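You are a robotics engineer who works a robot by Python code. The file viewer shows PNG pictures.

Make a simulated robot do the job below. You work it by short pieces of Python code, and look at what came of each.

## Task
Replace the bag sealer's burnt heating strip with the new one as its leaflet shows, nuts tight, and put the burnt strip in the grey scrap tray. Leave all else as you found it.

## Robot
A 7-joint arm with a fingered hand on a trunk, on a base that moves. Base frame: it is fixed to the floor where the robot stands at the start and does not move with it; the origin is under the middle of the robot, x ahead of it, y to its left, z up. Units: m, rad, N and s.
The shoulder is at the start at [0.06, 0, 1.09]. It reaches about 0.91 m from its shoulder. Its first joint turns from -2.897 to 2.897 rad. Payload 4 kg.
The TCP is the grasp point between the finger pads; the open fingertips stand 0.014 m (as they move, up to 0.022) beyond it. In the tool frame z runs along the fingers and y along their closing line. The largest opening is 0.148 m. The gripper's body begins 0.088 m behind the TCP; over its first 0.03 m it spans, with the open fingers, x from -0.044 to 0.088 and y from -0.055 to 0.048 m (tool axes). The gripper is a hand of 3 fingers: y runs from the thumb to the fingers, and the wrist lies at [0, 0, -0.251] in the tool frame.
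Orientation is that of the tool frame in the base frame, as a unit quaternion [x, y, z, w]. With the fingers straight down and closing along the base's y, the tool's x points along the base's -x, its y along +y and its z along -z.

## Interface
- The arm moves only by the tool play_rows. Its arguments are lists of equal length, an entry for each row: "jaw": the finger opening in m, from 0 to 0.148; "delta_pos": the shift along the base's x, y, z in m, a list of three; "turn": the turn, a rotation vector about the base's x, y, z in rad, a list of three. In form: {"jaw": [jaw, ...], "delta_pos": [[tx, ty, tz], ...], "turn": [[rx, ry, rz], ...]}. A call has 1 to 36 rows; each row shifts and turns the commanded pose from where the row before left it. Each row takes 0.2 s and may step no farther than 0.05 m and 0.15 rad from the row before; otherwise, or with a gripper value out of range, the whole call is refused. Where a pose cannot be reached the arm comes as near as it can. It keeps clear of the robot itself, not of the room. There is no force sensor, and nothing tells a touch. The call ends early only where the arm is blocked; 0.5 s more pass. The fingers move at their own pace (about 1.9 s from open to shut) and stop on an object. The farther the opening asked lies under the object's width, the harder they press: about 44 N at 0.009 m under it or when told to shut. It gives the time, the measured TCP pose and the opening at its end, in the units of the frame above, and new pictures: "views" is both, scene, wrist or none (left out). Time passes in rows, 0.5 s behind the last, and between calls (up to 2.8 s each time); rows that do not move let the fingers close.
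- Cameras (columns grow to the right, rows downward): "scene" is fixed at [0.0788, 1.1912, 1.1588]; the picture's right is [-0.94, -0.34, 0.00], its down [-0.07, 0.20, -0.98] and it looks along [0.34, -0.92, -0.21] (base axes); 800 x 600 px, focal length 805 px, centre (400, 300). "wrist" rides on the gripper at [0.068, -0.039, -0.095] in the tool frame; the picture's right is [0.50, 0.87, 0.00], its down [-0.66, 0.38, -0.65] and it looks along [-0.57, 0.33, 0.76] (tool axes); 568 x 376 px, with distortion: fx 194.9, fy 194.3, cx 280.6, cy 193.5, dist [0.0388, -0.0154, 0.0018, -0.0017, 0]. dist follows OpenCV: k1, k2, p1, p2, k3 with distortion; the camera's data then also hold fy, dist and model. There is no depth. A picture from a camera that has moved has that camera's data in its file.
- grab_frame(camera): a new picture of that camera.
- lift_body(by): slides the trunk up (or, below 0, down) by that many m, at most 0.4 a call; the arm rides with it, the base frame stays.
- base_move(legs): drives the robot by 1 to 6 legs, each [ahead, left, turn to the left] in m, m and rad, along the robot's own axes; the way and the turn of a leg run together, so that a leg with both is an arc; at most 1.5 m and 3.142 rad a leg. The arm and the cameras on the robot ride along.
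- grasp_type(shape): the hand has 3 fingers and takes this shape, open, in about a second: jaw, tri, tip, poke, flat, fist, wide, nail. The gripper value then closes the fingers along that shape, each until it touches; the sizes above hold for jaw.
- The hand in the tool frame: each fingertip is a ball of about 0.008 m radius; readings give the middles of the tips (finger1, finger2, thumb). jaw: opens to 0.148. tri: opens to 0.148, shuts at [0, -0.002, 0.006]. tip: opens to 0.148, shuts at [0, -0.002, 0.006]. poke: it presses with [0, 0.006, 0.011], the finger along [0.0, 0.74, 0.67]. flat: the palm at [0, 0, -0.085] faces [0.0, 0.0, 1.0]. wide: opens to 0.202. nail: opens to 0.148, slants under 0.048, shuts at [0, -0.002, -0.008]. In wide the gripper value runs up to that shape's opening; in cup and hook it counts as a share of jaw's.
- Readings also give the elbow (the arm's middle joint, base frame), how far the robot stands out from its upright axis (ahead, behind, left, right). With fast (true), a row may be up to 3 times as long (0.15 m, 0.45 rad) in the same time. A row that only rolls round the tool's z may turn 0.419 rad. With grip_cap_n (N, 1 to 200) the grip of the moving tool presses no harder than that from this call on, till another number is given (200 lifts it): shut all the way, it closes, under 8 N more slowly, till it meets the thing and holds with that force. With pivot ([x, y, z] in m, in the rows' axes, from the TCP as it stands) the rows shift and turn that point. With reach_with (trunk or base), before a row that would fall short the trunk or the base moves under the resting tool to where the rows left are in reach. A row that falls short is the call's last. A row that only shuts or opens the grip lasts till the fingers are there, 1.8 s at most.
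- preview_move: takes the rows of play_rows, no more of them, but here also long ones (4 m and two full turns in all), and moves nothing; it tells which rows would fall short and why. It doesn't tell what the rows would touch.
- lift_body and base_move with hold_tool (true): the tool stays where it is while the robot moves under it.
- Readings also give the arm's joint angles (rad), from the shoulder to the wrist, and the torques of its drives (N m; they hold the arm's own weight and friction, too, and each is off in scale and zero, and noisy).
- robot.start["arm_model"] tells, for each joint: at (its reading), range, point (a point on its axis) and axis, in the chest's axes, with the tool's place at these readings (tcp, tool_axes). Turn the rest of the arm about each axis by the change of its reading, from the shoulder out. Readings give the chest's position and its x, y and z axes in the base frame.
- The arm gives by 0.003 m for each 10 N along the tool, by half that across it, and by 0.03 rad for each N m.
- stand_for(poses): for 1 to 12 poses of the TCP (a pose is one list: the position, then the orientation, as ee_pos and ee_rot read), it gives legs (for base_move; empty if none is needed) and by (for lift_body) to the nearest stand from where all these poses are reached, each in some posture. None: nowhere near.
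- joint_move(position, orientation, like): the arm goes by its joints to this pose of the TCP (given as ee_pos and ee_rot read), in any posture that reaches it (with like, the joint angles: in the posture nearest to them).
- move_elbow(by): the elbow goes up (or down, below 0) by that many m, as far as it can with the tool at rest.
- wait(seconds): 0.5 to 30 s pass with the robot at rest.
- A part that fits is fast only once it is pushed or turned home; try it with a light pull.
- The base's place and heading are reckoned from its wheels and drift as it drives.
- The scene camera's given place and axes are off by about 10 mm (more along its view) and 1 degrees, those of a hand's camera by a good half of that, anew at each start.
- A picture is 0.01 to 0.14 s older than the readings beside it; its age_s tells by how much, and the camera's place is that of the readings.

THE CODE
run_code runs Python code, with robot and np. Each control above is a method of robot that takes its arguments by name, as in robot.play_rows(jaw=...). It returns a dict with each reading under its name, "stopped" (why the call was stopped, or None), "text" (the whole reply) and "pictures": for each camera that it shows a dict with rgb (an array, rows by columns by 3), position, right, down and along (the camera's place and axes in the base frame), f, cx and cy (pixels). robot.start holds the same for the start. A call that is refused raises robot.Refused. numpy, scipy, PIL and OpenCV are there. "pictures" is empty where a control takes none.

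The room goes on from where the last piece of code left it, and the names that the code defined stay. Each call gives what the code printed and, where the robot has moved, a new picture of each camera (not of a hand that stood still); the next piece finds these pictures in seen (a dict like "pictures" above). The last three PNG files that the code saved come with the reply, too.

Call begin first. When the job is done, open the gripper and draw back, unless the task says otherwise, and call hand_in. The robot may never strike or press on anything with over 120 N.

Request:
begin()

```text
The code runs in /workdir/runs/start0.
clock: 0.0
ee_pos: [0.0506, 0.3213, 1.0689]
ee_rot: [0.001, 1.0, 0.0, 0.0]
grip_width: 0.1479
shape: jaw
fingertips: [[0.0709, 0.0416, 0.0055], [-0.07, 0.0411, 0.006], [-0.0008, -0.082, 0.0063]]
joint angles: [-1.581, -0.068, 0.017, 2.094, 0.002, 1.117, 0.028]
joint torques: [-0.28, -7.31, 0.18, -5.78, 0.01, 0.07, 0.02]
elbow: [0.0592, 0.0146, 1.4258]
trunk travel left (down, up): [-0.525, 0.065]
robot x, y, heading: [-0.0003, -0.0018, -0.002]
stands out: [0.261, 0.285, 0.373, 0.261]
chest position: [-0.001, 0.0003, 1.0889]
chest axes: [[1.0, 0.0, 0.0001], [0.0, 1.0, -0.0001], [-0.0001, 0.0001, 1.0]]
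at 0 s; pictures: scene, wrist
```

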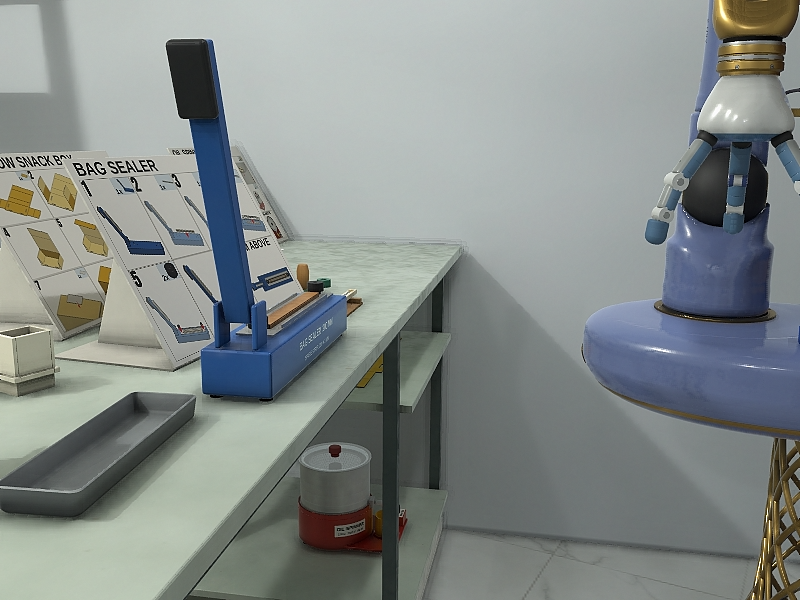

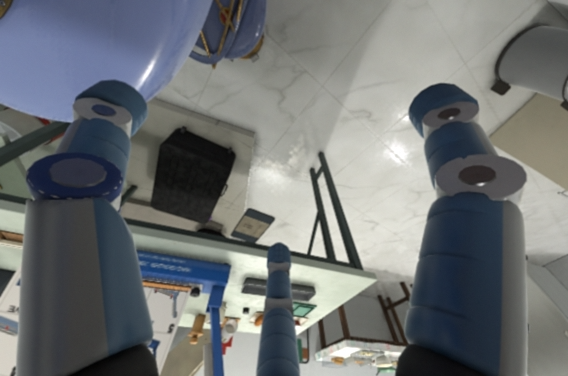

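```python
import json
from PIL import Image
s=robot.start
for k,v in s.items():
    if k=='pictures':
        for c,p in v.items():
            print(c,{a:(b if a!='rgb' else b.shape) for a,b in p.items()})
    else: print(k,v)
im=Image.fromarray(s['pictures']['scene']['rgb'])
im.crop((40,130,400,420)).resize((1440,1160),Image.LANCZOS).save('a.png')
```

```text
stopped None
text clock: 0.0
ee_pos: [0.0506, 0.3213, 1.0689]
ee_rot: [0.001, 1.0, 0.0, 0.0]
grip_width: 0.1479
shape: jaw
fingertips: [[0.0709, 0.0416, 0.0055], [-0.07, 0.0411, 0.006], [-0.0008, -0.082, 0.0063]]
joint angles: [-1.581, -0.068, 0.017, 2.094, 0.002, 1.117, 0.028]
joint torques: [-0.28, -7.31, 0.18, -5.78, 0.01, 0.07, 0.02]
elbow: [0.0592, 0.0146, 1.4258]
trunk travel left (down, up): [-0.525, 0.065]
robot x, y, heading: [-0.0003, -0.0018, -0.002]
stands out: [0.261, 0.285, 0.373, 0.261]
chest position: [-0.001, 0.0003, 1.0889]
chest axes: [[1.0, 0.0, 0.0001], [0.0, 1.0, -0.0001], [-0.0001, 0.0001, 1.0]]
clock 0.0
ee_pos [0.0506, 0.3213, 1.0689]
ee_rot [0.001, 1.0, 0.0, 0.0]
grip_width 0.1479
shape jaw
fingertips [[0.0709, 0.0416, 0.0055], [-0.07, 0.0411, 0.006], [-0.0008, -0.082, 0.0063]]
joint angles [-1.581, -0.068, 0.017, 2.094, 0.002, 1.117, 0.028]
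joint torques [-0.28, -7.31, 0.18, -5.78, 0.01, 0.07, 0.02]
elbow [0.0592, 0.0146, 1.4258]
trunk travel left (down, up) [-0.525, 0.065]
robot x, y, heading [-0.0003, -0.0018, -0.002]
stands out [0.261, 0.285, 0.373, 0.261]
chest position [-0.001, 0.0003, 1.0889]
chest axes [[1.0, 0.0, 0.0001], [0.0, 1.0, -0.0001], [-0.0001, 0.0001, 1.0]]
scene {'position': array([0.0788, 1.1912, 1.1588]), 'right': array([-0.9387, -0.3446,  0.    ]), 'down': array([-0.0733,  0.1996, -0.9771]), 'along': array([ 0.3367, -0.9173, -0.2126]), 'f': 804.7, 'cx': 400.0, 'cy': 300.0, 'age_s': 0.035, 'rgb': (600, 800, 3)}
wrist {'position': array([-0.0177,  0.2808,  1.1618]), 'right': array([-5.009e-01,  8.655e-01, -7.000e-04]), 'down': array([0.6547, 0.3795, 0.6537]), 'along': array([ 0.566 ,  0.327 , -0.7568]), 'f': 194.9, 'cx': 280.6, 'cy': 193.5, 'fy': 194.3, 'dist': array([ 0.0388, -0.0154,  0.0018, -0.0017,  0.    ]), 'model': 'radial', 'age_s': 0.017, 'rgb': (376, 568, 3)}
arm_model {'at': [-1.58127, -0.06824, 0.01763, 2.09352, 0.0014, 1.11631, 0.02758], 'range': [[-2.86234, 2.86234], [-1.46608, 2.05949], [-2.56563, 2.56563], [0.03491, 2.56563], [-2.86234, 2.86234], [-2.00713, 2.00713], [-3.00197, 3.00197]], 'point': [[0.06, -0.0001, -0.1617], [0.0601, -0.0001, 0.0002], [0.0601, -0.007, 0.1009], [0.0593, 0.0133, 0.3385], [0.0562, 0.1223, 0.3259], [0.0508, 0.3198, 0.2293], [0.0508, 0.3198, 0.1593]], 'axis': [[-0.0001, 0.0001, -1.0], [-0.9999, -0.0105, 0.0001], [0.0008, -0.0683, 0.9977], [-0.9996, -0.0282, -0.0012], [-0.0248, 0.8981, -0.439], [-0.9996, -0.0276, 0.0], [0.0, 0.0, -1.0]], 'slides': [False, False, False, False, False, False, False], 'tcp': [0.0508, 0.3198, -0.0214], 'tool_axes': [[-1.0, 0.0001, 0.0], [0.0001, 1.0, 0.0], [0.0, 0.0, -1.0]]}
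at 0 s; pictures: a.png
```

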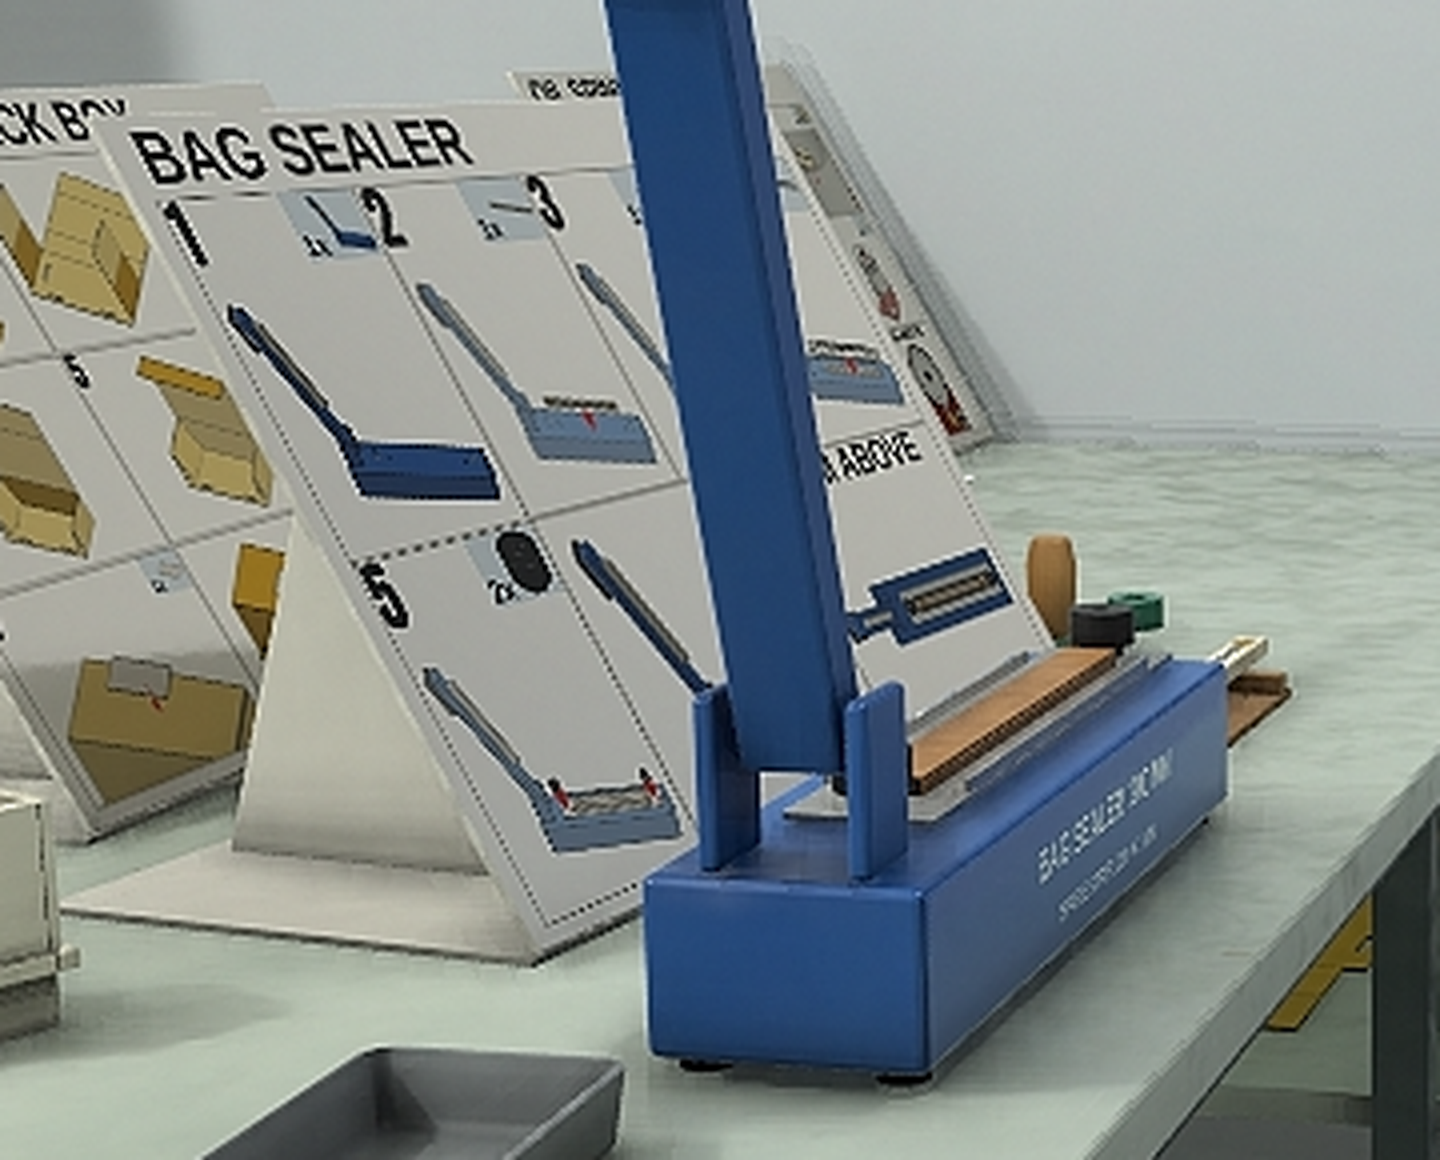

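```python
import cv2
from scipy.spatial.transform import Rotation as Rot
np.set_printoptions(precision=4,suppress=True)
def KD(p):
    K=np.array([[p['f'],0,p['cx']],[0,p.get('fy',p['f']),p['cy']],[0,0,1.]])
    return K,np.array(p.get('dist',np.zeros(5)),float)
def camR(p): return np.array([p['right'],p['down'],p['along']]).T
def ray(p,u,v):
    K,D=KD(p)
    x=cv2.undistortPointsIter(np.array([[[u,v]]],float),K,D,None,None,(3,100,1e-9))[0,0]
    d=camR(p)@np.array([x[0],x[1],1.]); return np.array(p['position']),d/np.linalg.norm(d)
def onz(p,u,v,z):
    o,d=ray(p,u,v); return o+d*(z-o[2])/d[2]
def proj(p,P):
    K,D=KD(p); P=np.atleast_2d(np.array(P,float))
    c=(P-p['position'])@camR(p)
    return cv2.projectPoints(c,np.zeros(3),np.zeros(3),K,D)[0][:,0]
def tri(obs):
    A=np.zeros((3,3));b=np.zeros(3);rs=[]
    for p,u,v in obs:
        o,d=ray(p,u,v);M=np.eye(3)-np.outer(d,d);A+=M;b+=M@o;rs.append((o,M))
    X=np.linalg.solve(A,b)
    return X,[round(float(np.linalg.norm(M@(X-o))),4) for o,M in rs]
def crop(p,box,sc,name,grid=0):
    im=Image.fromarray(p['rgb']).crop(box)
    im=im.resize((int(im.width*sc),int(im.height*sc)),Image.BICUBIC)
    if grid:
        from PIL import ImageDraw
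        d=ImageDraw.Draw(im)
        for x in range((box[0]//grid+1)*grid,box[2],grid):
            X=(x-box[0]+.5)*sc; d.line([X,0,X,8],fill='yellow'); d.text((X+2,8),str(x),fill='yellow')
        for y in range((box[1]//grid+1)*grid,box[3],grid):
            Y=(y-box[1]+.5)*sc; d.line([0,Y,8,Y],fill='yellow'); d.text((10,Y-5),str(y),fill='yellow')
        for x in range((box[0]//grid+1)*grid,box[2],grid):
            for y in range((box[1]//grid+1)*grid,box[3],grid):
                X=(x-box[0]+.5)*sc;Y=(y-box[1]+.5)*sc; d.ellipse([X-1,Y-1,X+1,Y+1],fill='yellow')
    im.save(name)
S0=s['pictures']['scene'];W0=s['pictures']['wrist']
crop(W0,(100,220,400,376),5,'a.png',20)
print(tri([(S0,272,397),(W0,229,265)]))
```

```text
(array([0.5205, 0.4188, 0.8584]), [0.0045, 0.0045])
at 0 s; pictures: a.png
```

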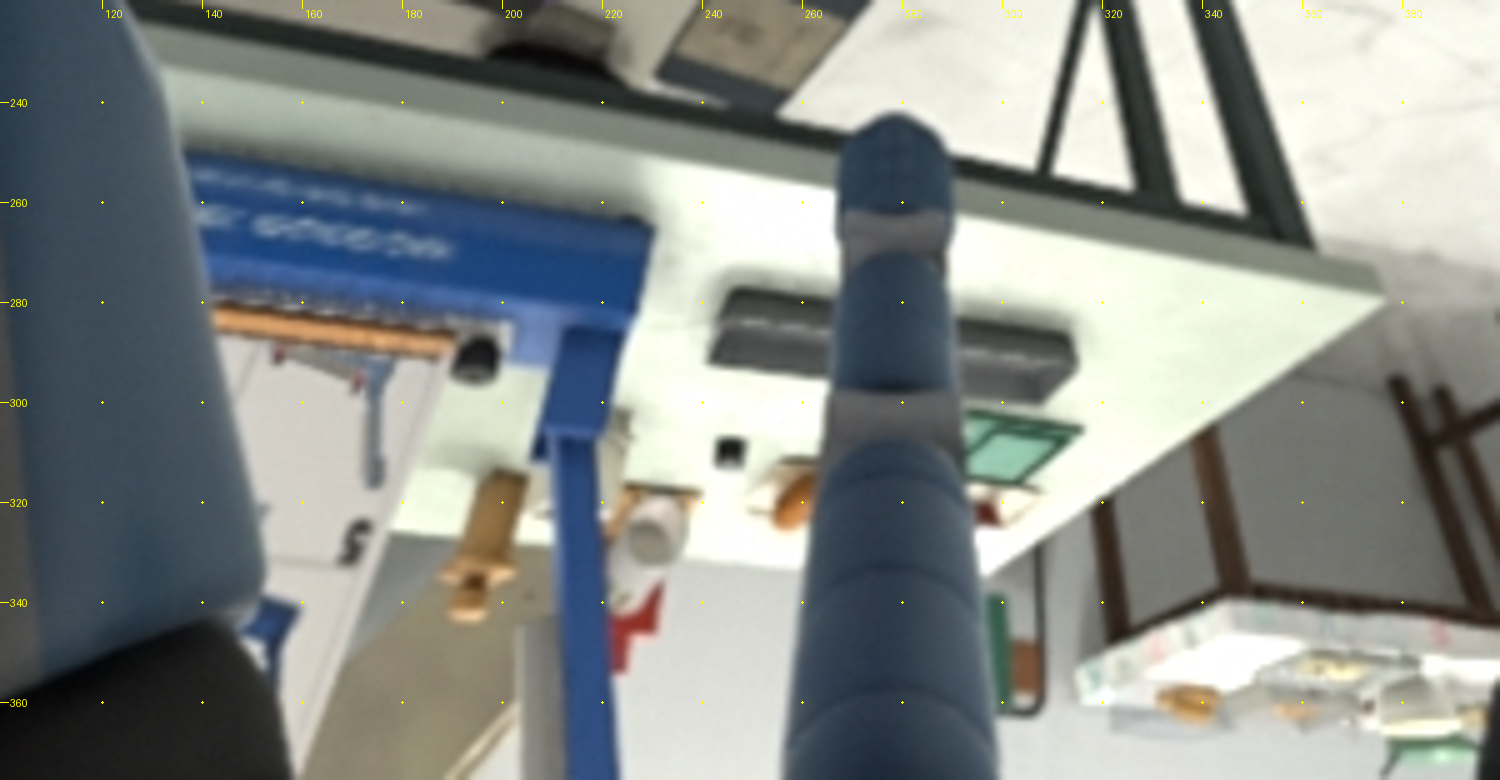

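```python
for n,(u,v) in dict(edge_near=(175,590),edge_far=(463,245),seal_c=(272,399),seal_far=(346,335),seal_back=(203,395),leaf_bl=(174,370),tray1=(190,420),tray2=(80,517),tray3=(5,510),stand=(56,357)).items():
    print(n,onz(S0,u,v,0.85))
def onx(p,u,v,x):
    o,d=ray(p,u,v); return o+d*(x-o[0])/d[0]
print('lever top',onx(S0,190,40,0.56), onx(S0,240,320,0.56), 'nut',onx(S0,315,286,0.56))
print('leaf top', onx(S0,65,157,0.80))
```

```text
edge_near [0.392  0.7816 0.85  ]
edge_far [ 0.6468 -0.8374  0.85  ]
seal_c [0.5214 0.4137 0.85  ]
seal_far [0.5588 0.1193 0.85  ]
seal_back [0.6041 0.4291 0.85  ]
leaf_bl [0.6951 0.3578 0.85  ]
tray1 [0.5707 0.5038 0.85  ]
tray2 [0.5265 0.72   0.85  ]
tray3 [0.5928 0.7315 0.85  ]
stand [0.8818 0.363  0.85  ]
lever top [0.56   0.4823 1.2408] [0.56   0.4126 0.9402] nut [0.56   0.2177 0.9435]
leaf top [0.8    0.403  1.1209]
at 0 s; pictures: none, as the robot has not moved
```

```python
last=dict(s)
cmdP=np.array(s['ee_pos'],float); cmdR=Rot.from_quat(s['ee_rot']); cmdJ=0.148
Rdown=Rot.from_quat([0,1,0,0])
R0=Rot.from_quat(s['ee_rot'])
CAM_R=R0.inv().as_matrix()@camR(W0); CAM_P=R0.inv().apply(W0['position']-np.array(s['ee_pos']))
print(CAM_R,CAM_P)
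def rows_to(P,R,jaw,step=0.03,ang=0.12,P0=None,Rs=None,n=None):
    P0=cmdP if P0 is None else P0; Rs=cmdR if Rs is None else Rs
    d=np.array(P,float)-P0; rv=(R*Rs.inv()).as_rotvec()
    if n is None: n=max(1,int(np.ceil(max(np.linalg.norm(d)/step,np.linalg.norm(rv)/ang))))
    return [jaw]*n,[(d/n).tolist()]*n,[(rv/n).tolist()]*n
def show(r):
    P=np.array(r['ee_pos']);R=Rot.from_quat(r['ee_rot'])
    print('t',r['clock'],'pos',P,'err mm',np.round((P-cmdP)*1000,1),'rerr',np.round((R*cmdR.inv()).as_rotvec(),3),'w',r['grip_width'],'stop',r['stopped'])
    print('   q',r['joint angles'],'tau',r['joint torques'],'elbow',r['elbow'])
def play(J,D,T,views='none',quiet=False,**kw):
    global cmdP,cmdR,cmdJ,last
    for i in range(0,len(J),36):
        fin=i+36>=len(J)
        args=dict(jaw=J[i:i+36],delta_pos=D[i:i+36],turn=T[i:i+36],views=views if fin else 'none',**kw)
        r=robot.play_rows(**args); last=r
        for d,t in zip(D[i:i+36],T[i:i+36]):
            cmdP=cmdP+np.array(d); cmdR=Rot.from_rotvec(t)*cmdR
        cmdJ=J[min(i+35,len(J)-1)]
        if r['stopped']:
            print('STOPPED',r['text']); cmdP=np.array(r['ee_pos']);cmdR=Rot.from_quat(r['ee_rot']); raise RuntimeError('stopped')
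    if not quiet: show(r)
    return r
def go(P=None,R=None,jaw=None,step=0.03,ang=0.12,views='none',n=None,quiet=False,**kw):
    J,D,T=rows_to(cmdP if P is None else P,cmdR if R is None else R,cmdJ if jaw is None else jaw,step,ang,n=n)
    return play(J,D,T,views,quiet,**kw)
def prev(P,R):
    J,D,T=rows_to(P,R,cmdJ,0.05,0.15)
    print(robot.preview_move(jaw=J,delta_pos=D,turn=T)['text'])
def lookR(head,pitch,roll=0):
    h,p=np.radians(head),np.radians(pitch)
    a=np.array([np.cos(h)*np.cos(p),np.sin(h)*np.cos(p),-np.sin(p)]); r=np.array([-np.sin(h),np.cos(h),0]); d=np.cross(a,r)
    M=np.array([r,d,a]).T@Rot.from_euler('z',roll,degrees=True).as_matrix()
    return Rot.from_matrix(M@CAM_R.T)
def yawR(deg): return Rot.from_euler('z',deg,degrees=True)*Rdown
def snap(c='wrist'): return robot.grab_frame(camera=c)['pictures'][c]
def up(p,name,sc=2.5):
    im=Image.fromarray(p['rgb']).rotate(180); im.resize((int(im.width*sc),int(im.height*sc)),Image.LANCZOS).save(name)
prev([0.46,0.15,1.13],lookR(9,30))
```

```text
[[ 0.5026 -0.6539 -0.5653]
 [ 0.8645  0.3808  0.3281]
 [ 0.0007 -0.6537  0.7568]] [ 0.0682 -0.0406 -0.0929]
every row is in reach
fingertips at the last pose, as now bent (base frame): [[0.413, 0.213, 1.111], [0.539, 0.161, 1.151], [0.435, 0.073, 1.11]]
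at 0 s; pictures: scene, wrist
```

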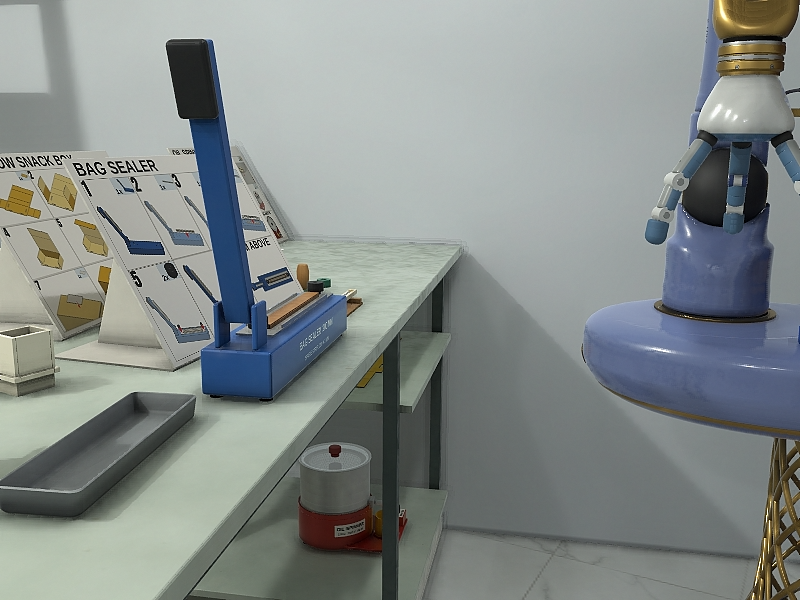

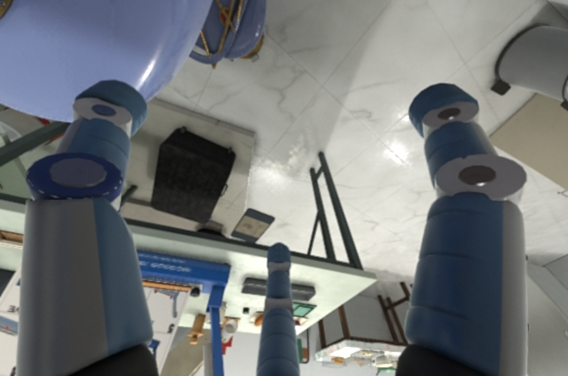

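```python
r=go([0.3,0.27,1.15],lookR(15,40))
r=go([0.46,0.15,1.15],lookR(9,30),views='both')
up(r['pictures']['wrist'],'a.png')
```

```text
t 2.2 pos [0.3006 0.2643 1.149 ] err mm [ 0.6 -5.7 -1. ] rerr [ 0.003  0.003 -0.003] w 0.1479 stop None
   q [-1.223, -0.115, -0.297, 1.888, -0.136, 1.237, -0.342] tau [-0.3, -6.53, 0.81, -5.85, -0.12, -0.1, 0.04] elbow [0.071, -0.0068, 1.428]
t 4.1 pos [0.4596 0.1469 1.1489] err mm [-0.4 -3.1 -1.1] rerr [0.    0.006 0.003] w 0.1479 stop None
   q [-0.974, -0.045, -0.56, 1.848, -0.122, 1.014, -0.747] tau [-0.84, -7.05, 0.47, -6.12, -0.09, -0.18, 0.02] elbow [0.0844, 0.0031, 1.4291]
at 4 s; pictures: scene, wrist, a.png
```

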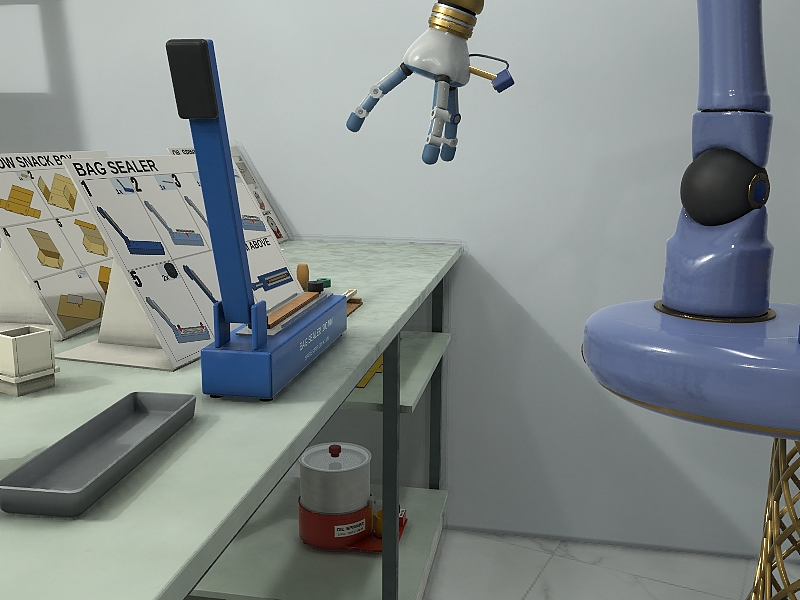

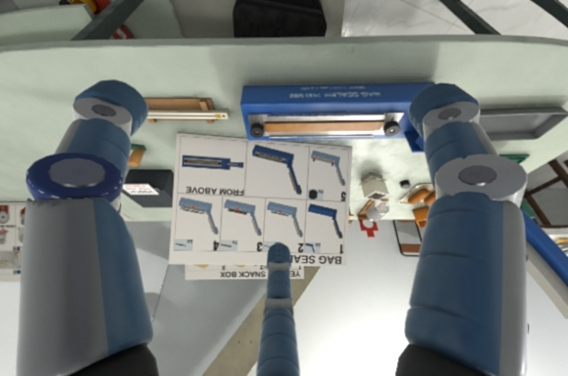

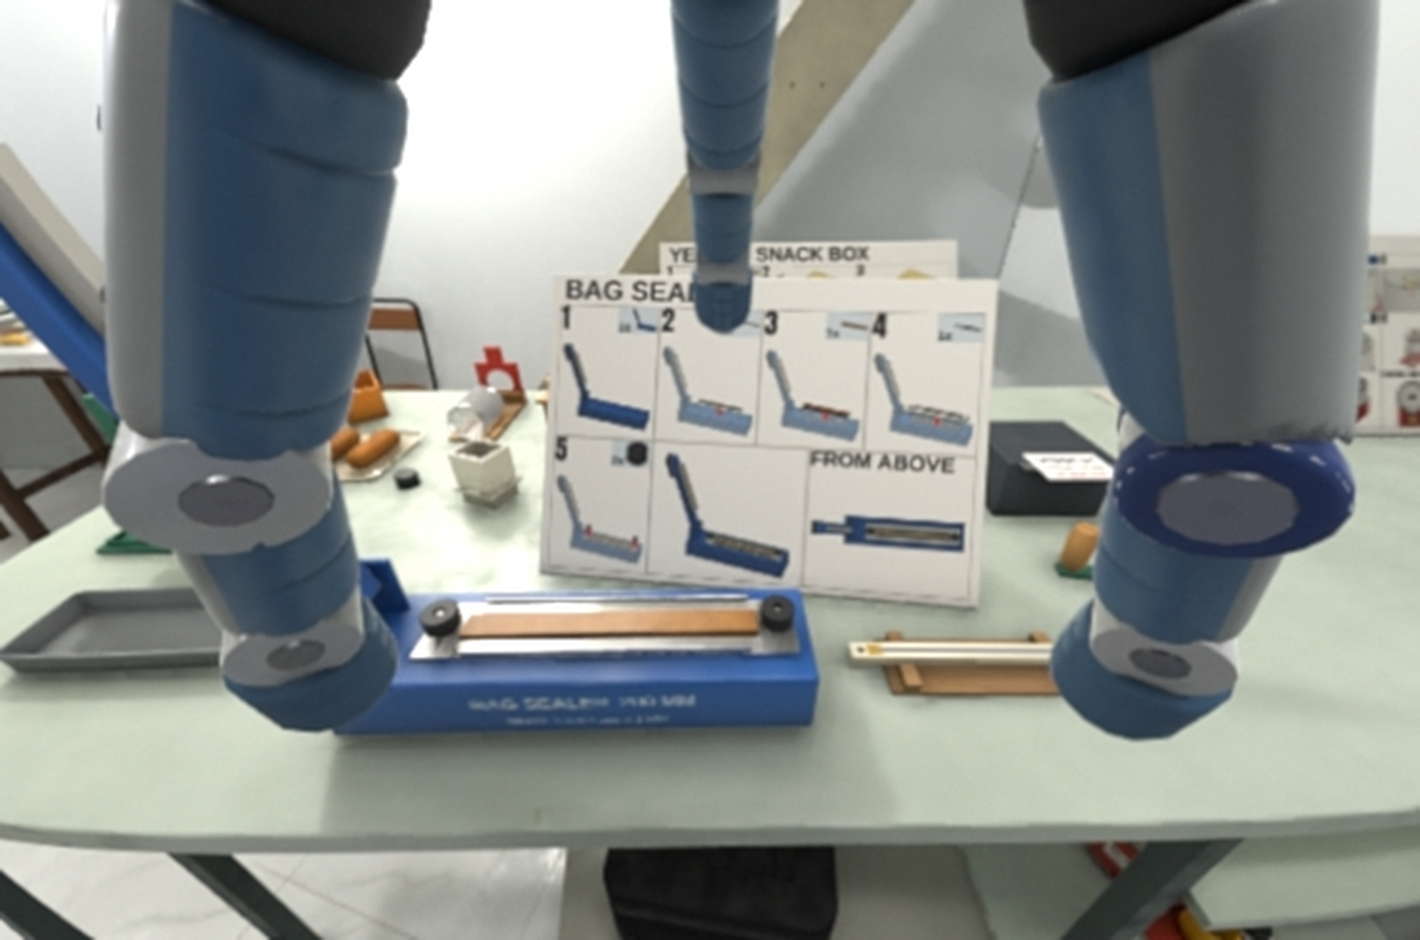

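```python
W1=r['pictures']['wrist'];S1=r['pictures']['scene']
def U(x,y,sc=2.5): return (567.5-(x+.5)/sc, 375.5-(y+.5)/sc)
print('TL',tri([(S1,64,157),(W1,*U(554,276))]))
print('BL',tri([(S1,174,371),(W1,*U(540,572))]))
print('BR',onz(W1,*U(979,606),0.85))
print('nutR',tri([(S1,315,283),(W1,*U(777,607))]))
print('nutL',onz(W1,*U(438,613),0.945))
print('seal top front right',tri([(S1,346,296),(W1,*U(818,680))]))
print('seal bot front right',tri([(S1,346,330),(W1,*U(811,724))]))
print('edge',onz(W1,*U(300,838),.85),onz(W1,*U(1100,840),.85))
print('new strip',onz(W1,*U(850,652),.875))
```

```text
TL (array([0.8326, 0.3692, 1.1195]), [0.0003, 0.0003])
BL (array([0.6916, 0.3662, 0.854 ]), [0.0033, 0.0033])
BR [ 0.7245 -0.0632  0.85  ]
nutR (array([0.6098, 0.1254, 0.9309]), [0.0053, 0.0053])
nutL [0.5619 0.3586 0.945 ]
seal top front right (array([0.5732, 0.0943, 0.9066]), [0.0047, 0.0047])
seal bot front right (array([0.5746, 0.094 , 0.8528]), [0.0049, 0.0049])
edge [0.4591 0.4092 0.85  ] [ 0.5377 -0.0799  0.85  ]
new strip [0.6312 0.0657 0.875 ]
at 4 s; pictures: none, as the robot has not moved
```

```python
LB=np.array([0.693,0.364,0.852]);LT=np.array([0.8326,0.3692,1.1195]);RB=np.array([0.7245,-0.0632,0.852])
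lu=(RB-LB)/np.linalg.norm(RB-LB); lv=(LT-LB); lv-=lu*(lv@lu); LH=np.linalg.norm(lv); lv/=LH; ln=np.cross(lu,lv); LW=np.linalg.norm(RB-LB)
print(lu,lv,ln,LW,LH)
def campose(C,R): return np.array(C)-R.apply(CAM_P)
def hand_pts(P,R): return P+R.apply([[0.079,0.049,0.014],[-0.079,0.049,0.014],[0,-0.09,0.014],[0.088,-0.055,-0.1]])
R=lookR(5,15); C=LB+lu*LW*0.5+lv*LH*0.68+ln*0.235
P=campose(C,R); h=hand_pts(P,R); print(P,h,(h-LB)@ln)
prev(P,R)
```

```text
[ 0.0735 -0.9973  0.    ] [0.4614 0.034  0.8865] [-0.8841 -0.0652  0.4627] 0.4283597670183324 0.30173771085567824
[0.713  0.1532 1.1104] [[0.6777 0.2325 1.0743]
 [0.7972 0.1633 1.151 ]
 [0.6904 0.0732 1.0733]
 [0.5719 0.1375 1.1348]] [0.125  0.0593 0.1237 0.2527]
every row is in reach
fingertips at the last pose, as now bent (base frame): [[0.677, 0.22, 1.082], [0.784, 0.158, 1.151], [0.689, 0.079, 1.082]]
at 4 s; pictures: scene, wrist
```

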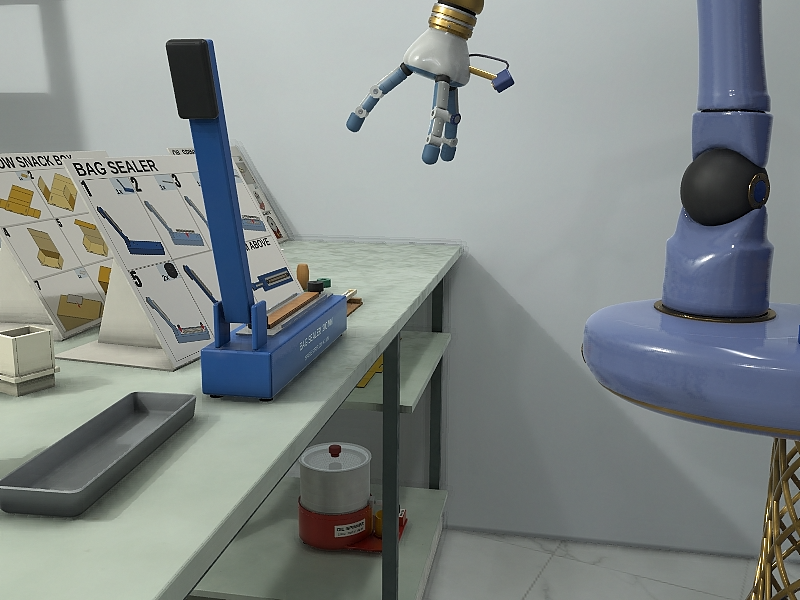

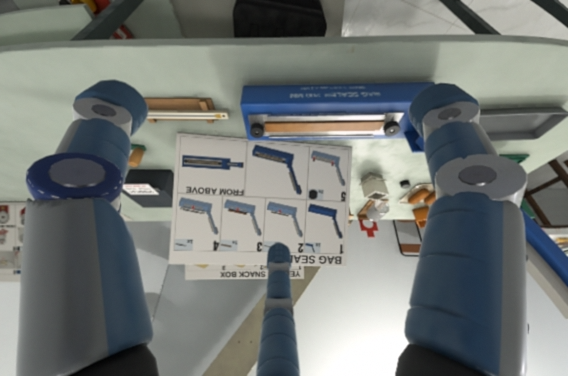

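```python
r=go(P,R,views='both')
W2=r['pictures']['wrist']
def rect(p,O,eu,ev,w,h,res,name=None):
    # O: top-left corner; eu: to the right, ev: downward
    nu,nv=int(w/res),int(h/res)
    uu,vv=np.meshgrid(np.arange(nu)*res,np.arange(nv)*res)
    Pn=np.array(O)+uu.reshape(-1,1)*eu+vv.reshape(-1,1)*ev
    c=(Pn-p['position'])@camR(p); K,D=KD(p)
    x=c[:,0]/c[:,2];y=c[:,1]/c[:,2];r2=x*x+y*y;k=1+D[0]*r2+D[1]*r2*r2
    xd=x*k+2*D[2]*x*y+D[3]*(r2+2*x*x); yd=y*k+D[2]*(r2+2*y*y)+2*D[3]*x*y
    mx=(K[0,0]*xd+K[0,2]); my=(K[1,1]*yd+K[1,2]); bad=(c[:,2]<=0)|(r2>3.6); mx[bad]=-10
    out=cv2.remap(p['rgb'],mx.reshape(nv,nu).astype('f4'),my.reshape(nv,nu).astype('f4'),cv2.INTER_CUBIC)
    if name: Image.fromarray(out).save(name)
    return out
_=rect(W2,LB+lv*(LH+.01)-lu*.01,lu,-lv,LW+.02,LH+.02,0.0003,'a.png')
```

```text
t 6.6 pos [0.7123 0.1511 1.107 ] err mm [-0.7 -2.1 -3.4] rerr [-0.001  0.002  0.005] w 0.1479 stop None
   q [-0.634, 0.618, -0.611, 1.265, 0.387, 0.77, -1.117] tau [-0.42, -17.79, -2.74, -6.06, -0.09, -0.47, 0.05] elbow [0.2497, 0.1143, 1.3471]
at 7 s; pictures: scene, wrist, a.png
```

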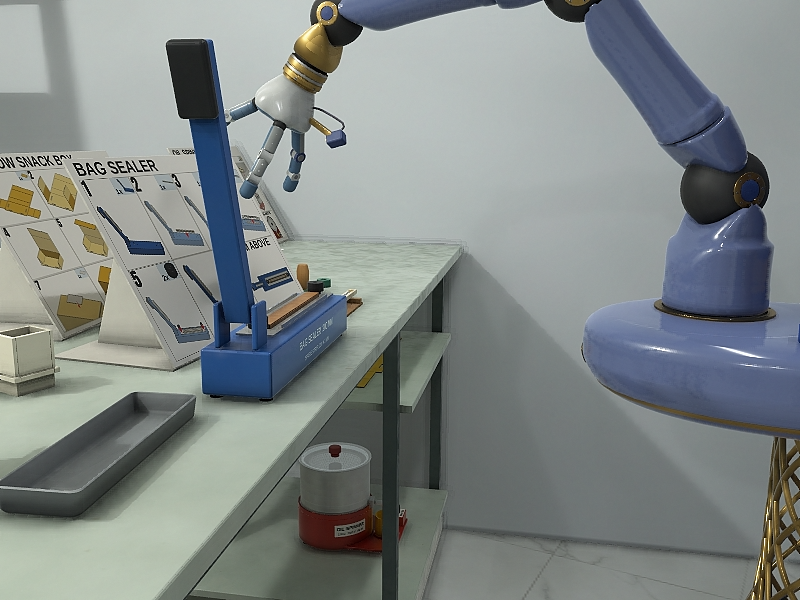

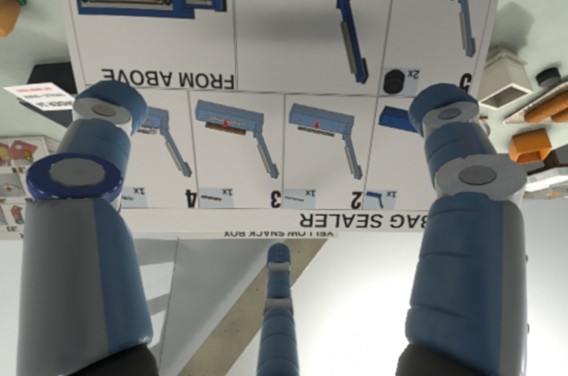

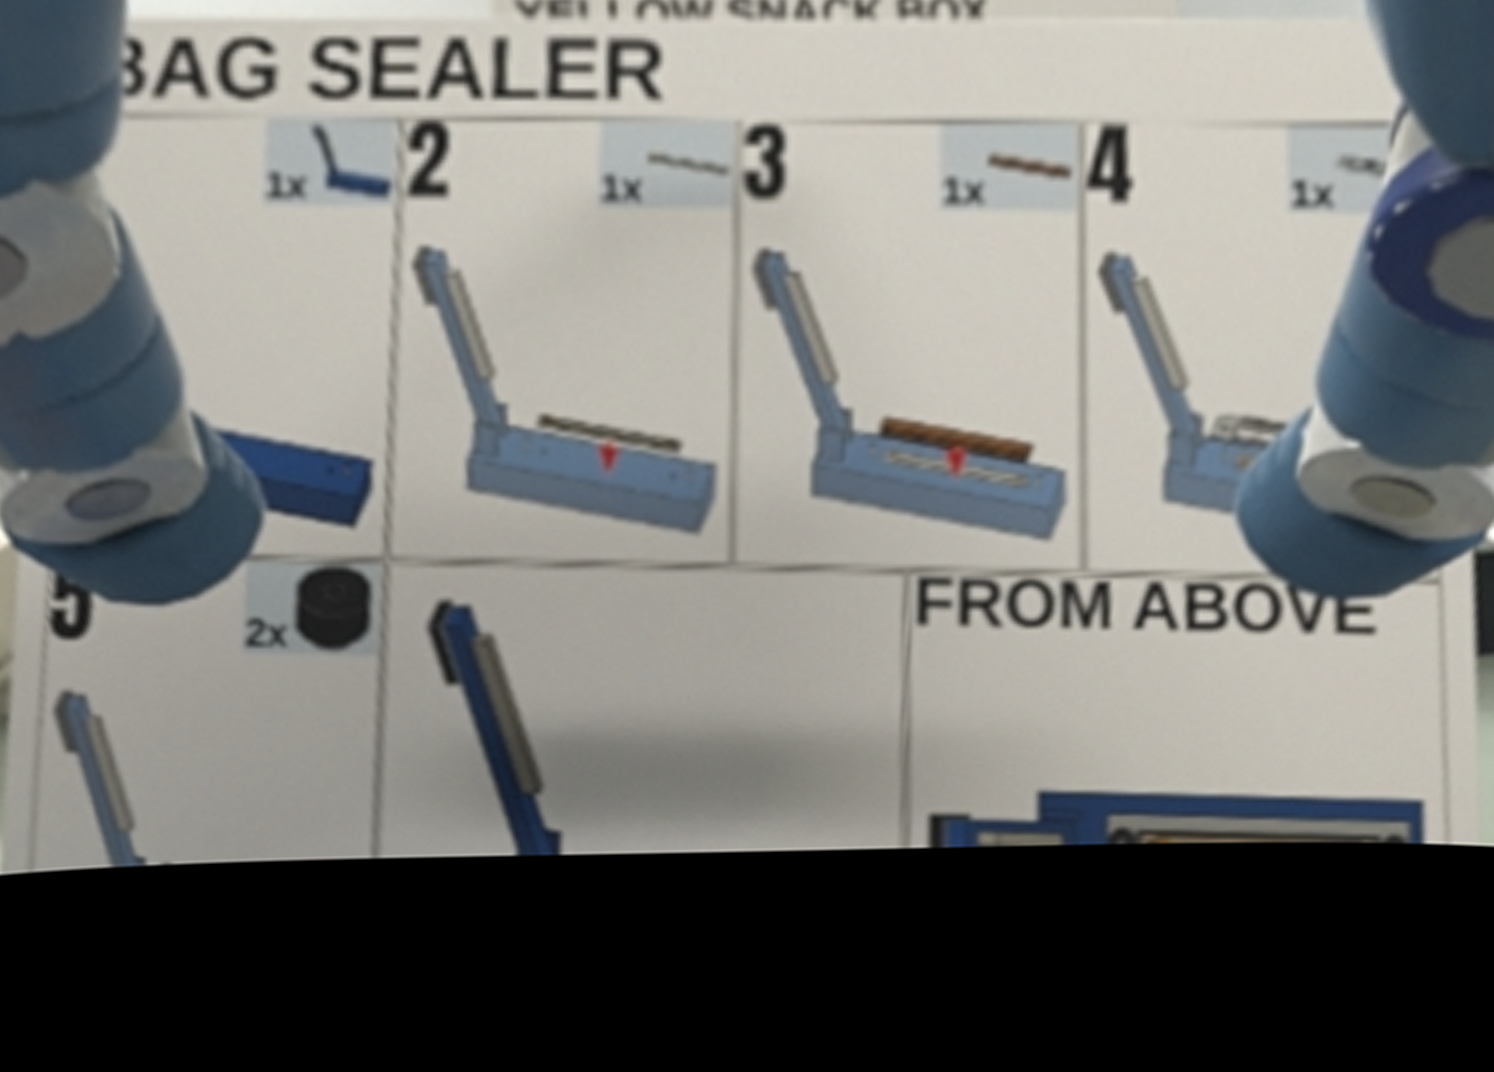

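```python
R=lookR(5,15); C=LB+lu*LW*0.8+lv*LH*0.62+ln*0.22
P=campose(C,R); h=hand_pts(P,R); print(P,(h-LB)@ln)
r=go(P,R,views='wrist'); W3=r['pictures']['wrist']
_=rect(W3,LB+lv*(LH*.92)+lu*LW*.48,lu,-lv,LW*.54,LH*.6,0.00017,'a.png')
R=lookR(5,15); C=LB+lu*LW*0.65+lv*LH*0.35+ln*0.225
P=campose(C,R); h=hand_pts(P,R); print(P,h,(h-LB)@ln)
r=go(P,R,views='wrist'); W4=r['pictures']['wrist']
_=rect(W4,LB+lv*(LH*.5)+lu*LW*.24,lu,-lv,LW*.78,LH*.52,0.00022,'b.png')
```

```text
[0.7274 0.0254 1.0874] [0.11   0.0443 0.1087 0.2377]
t 8.0 pos [0.7274 0.0245 1.0855] err mm [ 0.  -0.9 -1.9] rerr [-0.002  0.     0.006] w 0.1479 stop None
   q [-0.321, 0.595, -0.476, 1.326, 0.489, 0.716, -1.421] tau [-0.54, -17.96, -2.0, -6.1, 0.05, -0.47, 0.04] elbow [0.2693, 0.0529, 1.352]
[0.6806 0.0864 1.0175] [[0.6453 0.1657 0.9814]
 [0.7648 0.0965 1.0581]
 [0.658  0.0063 0.9804]
 [0.5395 0.0707 1.0419]] [0.115  0.0493 0.1137 0.2427]
t 9.2 pos [0.6815 0.0837 1.0167] err mm [ 0.9 -2.7 -0.8] rerr [-0.001 -0.     0.004] w 0.1479 stop None
   q [-0.504, 0.546, -0.489, 1.635, 0.501, 0.45, -1.374] tau [0.14, -15.83, -1.61, -6.02, 0.08, -0.36, -0.05] elbow [0.2448, 0.0831, 1.3635]
at 9 s; pictures: scene, wrist, a.png, b.png
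```

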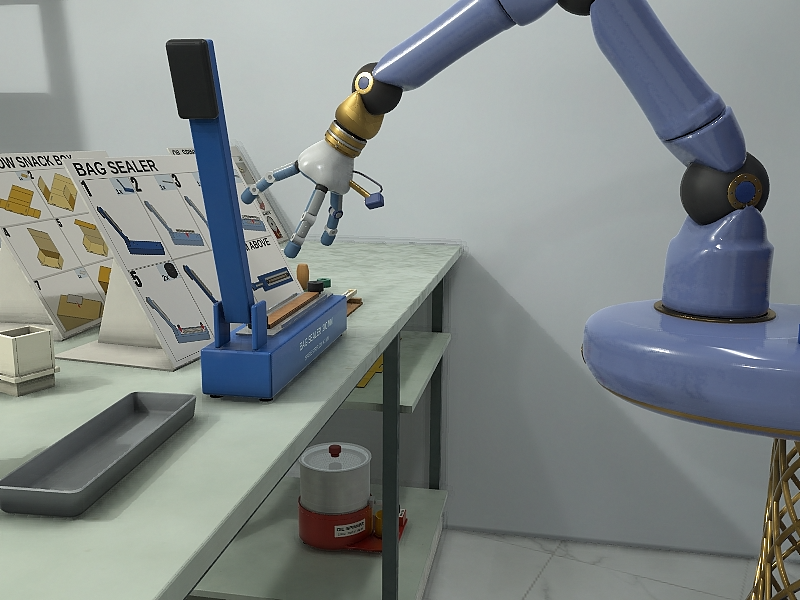

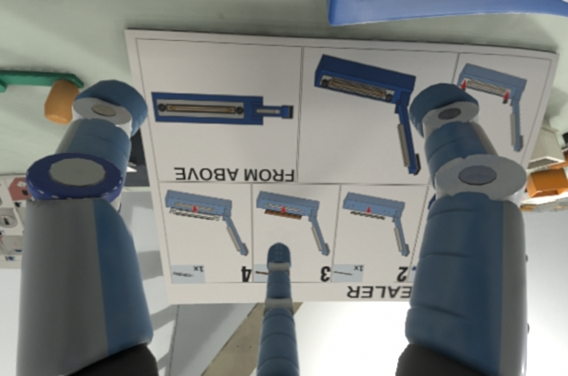

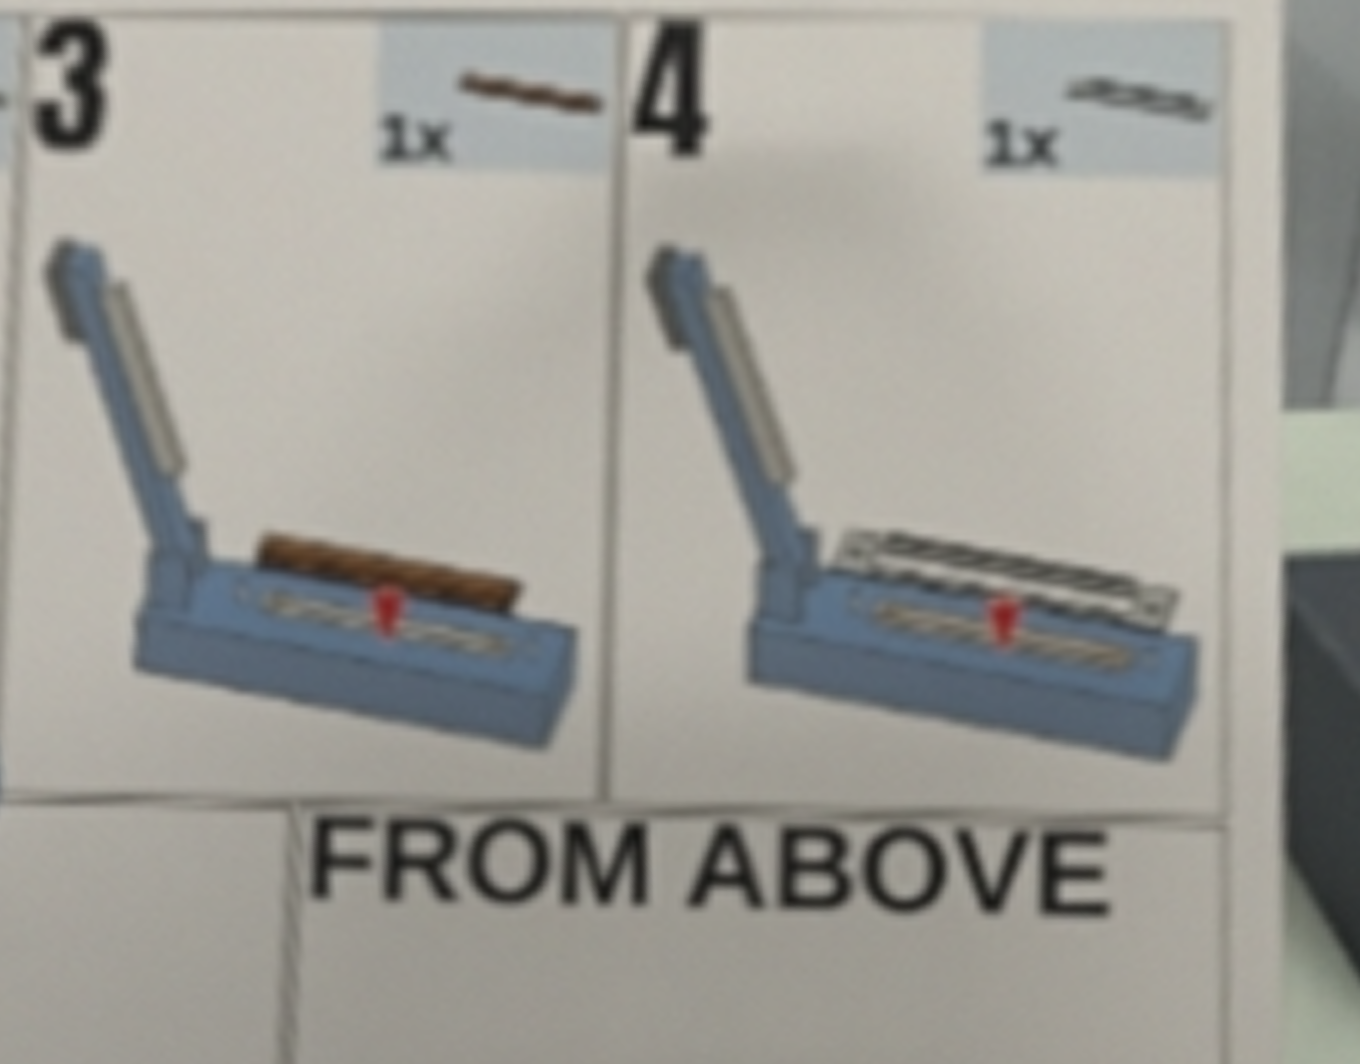

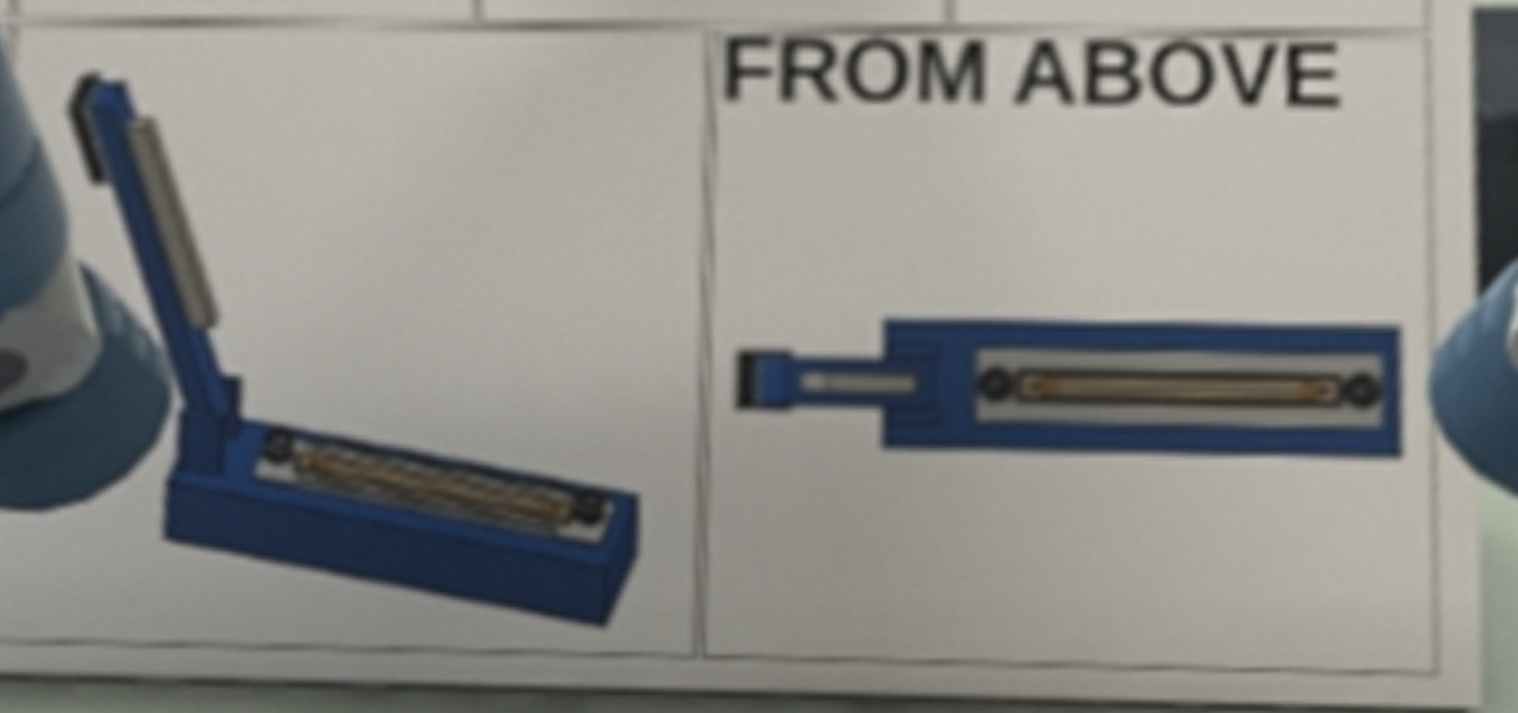

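```python
r=go([0.62,0.1,1.06],lookR(9,35))
VS=[]
r=go([0.59,0.23,1.0],yawR(-21),views='wrist'); VS.append(r['pictures']['wrist']); up(VS[-1],'a.png')
r=go([0.61,0.12,0.99],yawR(-21),views='wrist'); VS.append(r['pictures']['wrist']); up(VS[-1],'b.png')
r=go([0.62,0.0,0.99],yawR(-21))
r=go([0.63,-0.04,0.94],yawR(-21),views='wrist'); VS.append(r['pictures']['wrist']); up(VS[-1],'c.png')
```

```text
t 10.3 pos [0.6189 0.0989 1.0588] err mm [-1.1 -1.1 -1.2] rerr [-0.002 -0.005  0.   ] w 0.1479 stop None
   q [-0.557, 0.532, -0.559, 1.421, 0.337, 1.023, -1.248] tau [0.11, -15.89, -1.74, -5.98, 0.11, -0.13, -0.01] elbow [0.2351, 0.087, 1.3634]
t 11.7 pos [0.5904 0.2294 0.9999] err mm [ 0.4 -0.6 -0.1] rerr [-0.    -0.002  0.005] w 0.1479 stop None
   q [-0.668, 0.805, -0.501, 1.108, 0.365, 1.309, -1.0] tau [0.11, -19.86, -1.86, -5.44, 0.07, 0.03, -0.01] elbow [0.2786, 0.1503, 1.2999]
t 12.9 pos [0.6112 0.1185 0.9879] err mm [ 1.2 -1.5 -2.1] rerr [ 0.004 -0.001  0.005] w 0.1479 stop None
   q [-0.504, 0.766, -0.518, 1.218, 0.374, 1.248, -1.218] tau [0.18, -18.7, -2.31, -5.39, -0.1, 0.01, -0.02] elbow [0.2915, 0.1073, 1.3119]
t 14.5 pos [0.6221 0.0005 0.9884] err mm [ 2.1  0.5 -1.6] rerr [ 0.004 -0.003  0.005] w 0.1479 stop None
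   q [-0.305, 0.764, -0.538, 1.23, 0.386, 1.243, -1.44] tau [-0.71, -19.25, -2.44, -5.27, -0.08, 0.02, 0.05] elbow [0.3092, 0.0603, 1.311]
t 15.6 pos [ 0.6335 -0.0378  0.9404] err mm [3.5 2.2 0.4] rerr [ 0.002 -0.002  0.005] w 0.1479 stop None
   q [-0.211, 0.85, -0.504, 1.223, 0.408, 1.164, -1.515] tau [-0.38, -19.93, -2.7, -5.13, -0.08, 0.02, 0.04] elbow [0.3297, 0.0371, 1.2909]
at 16 s; pictures: scene, wrist, a.png, b.png, c.png
```

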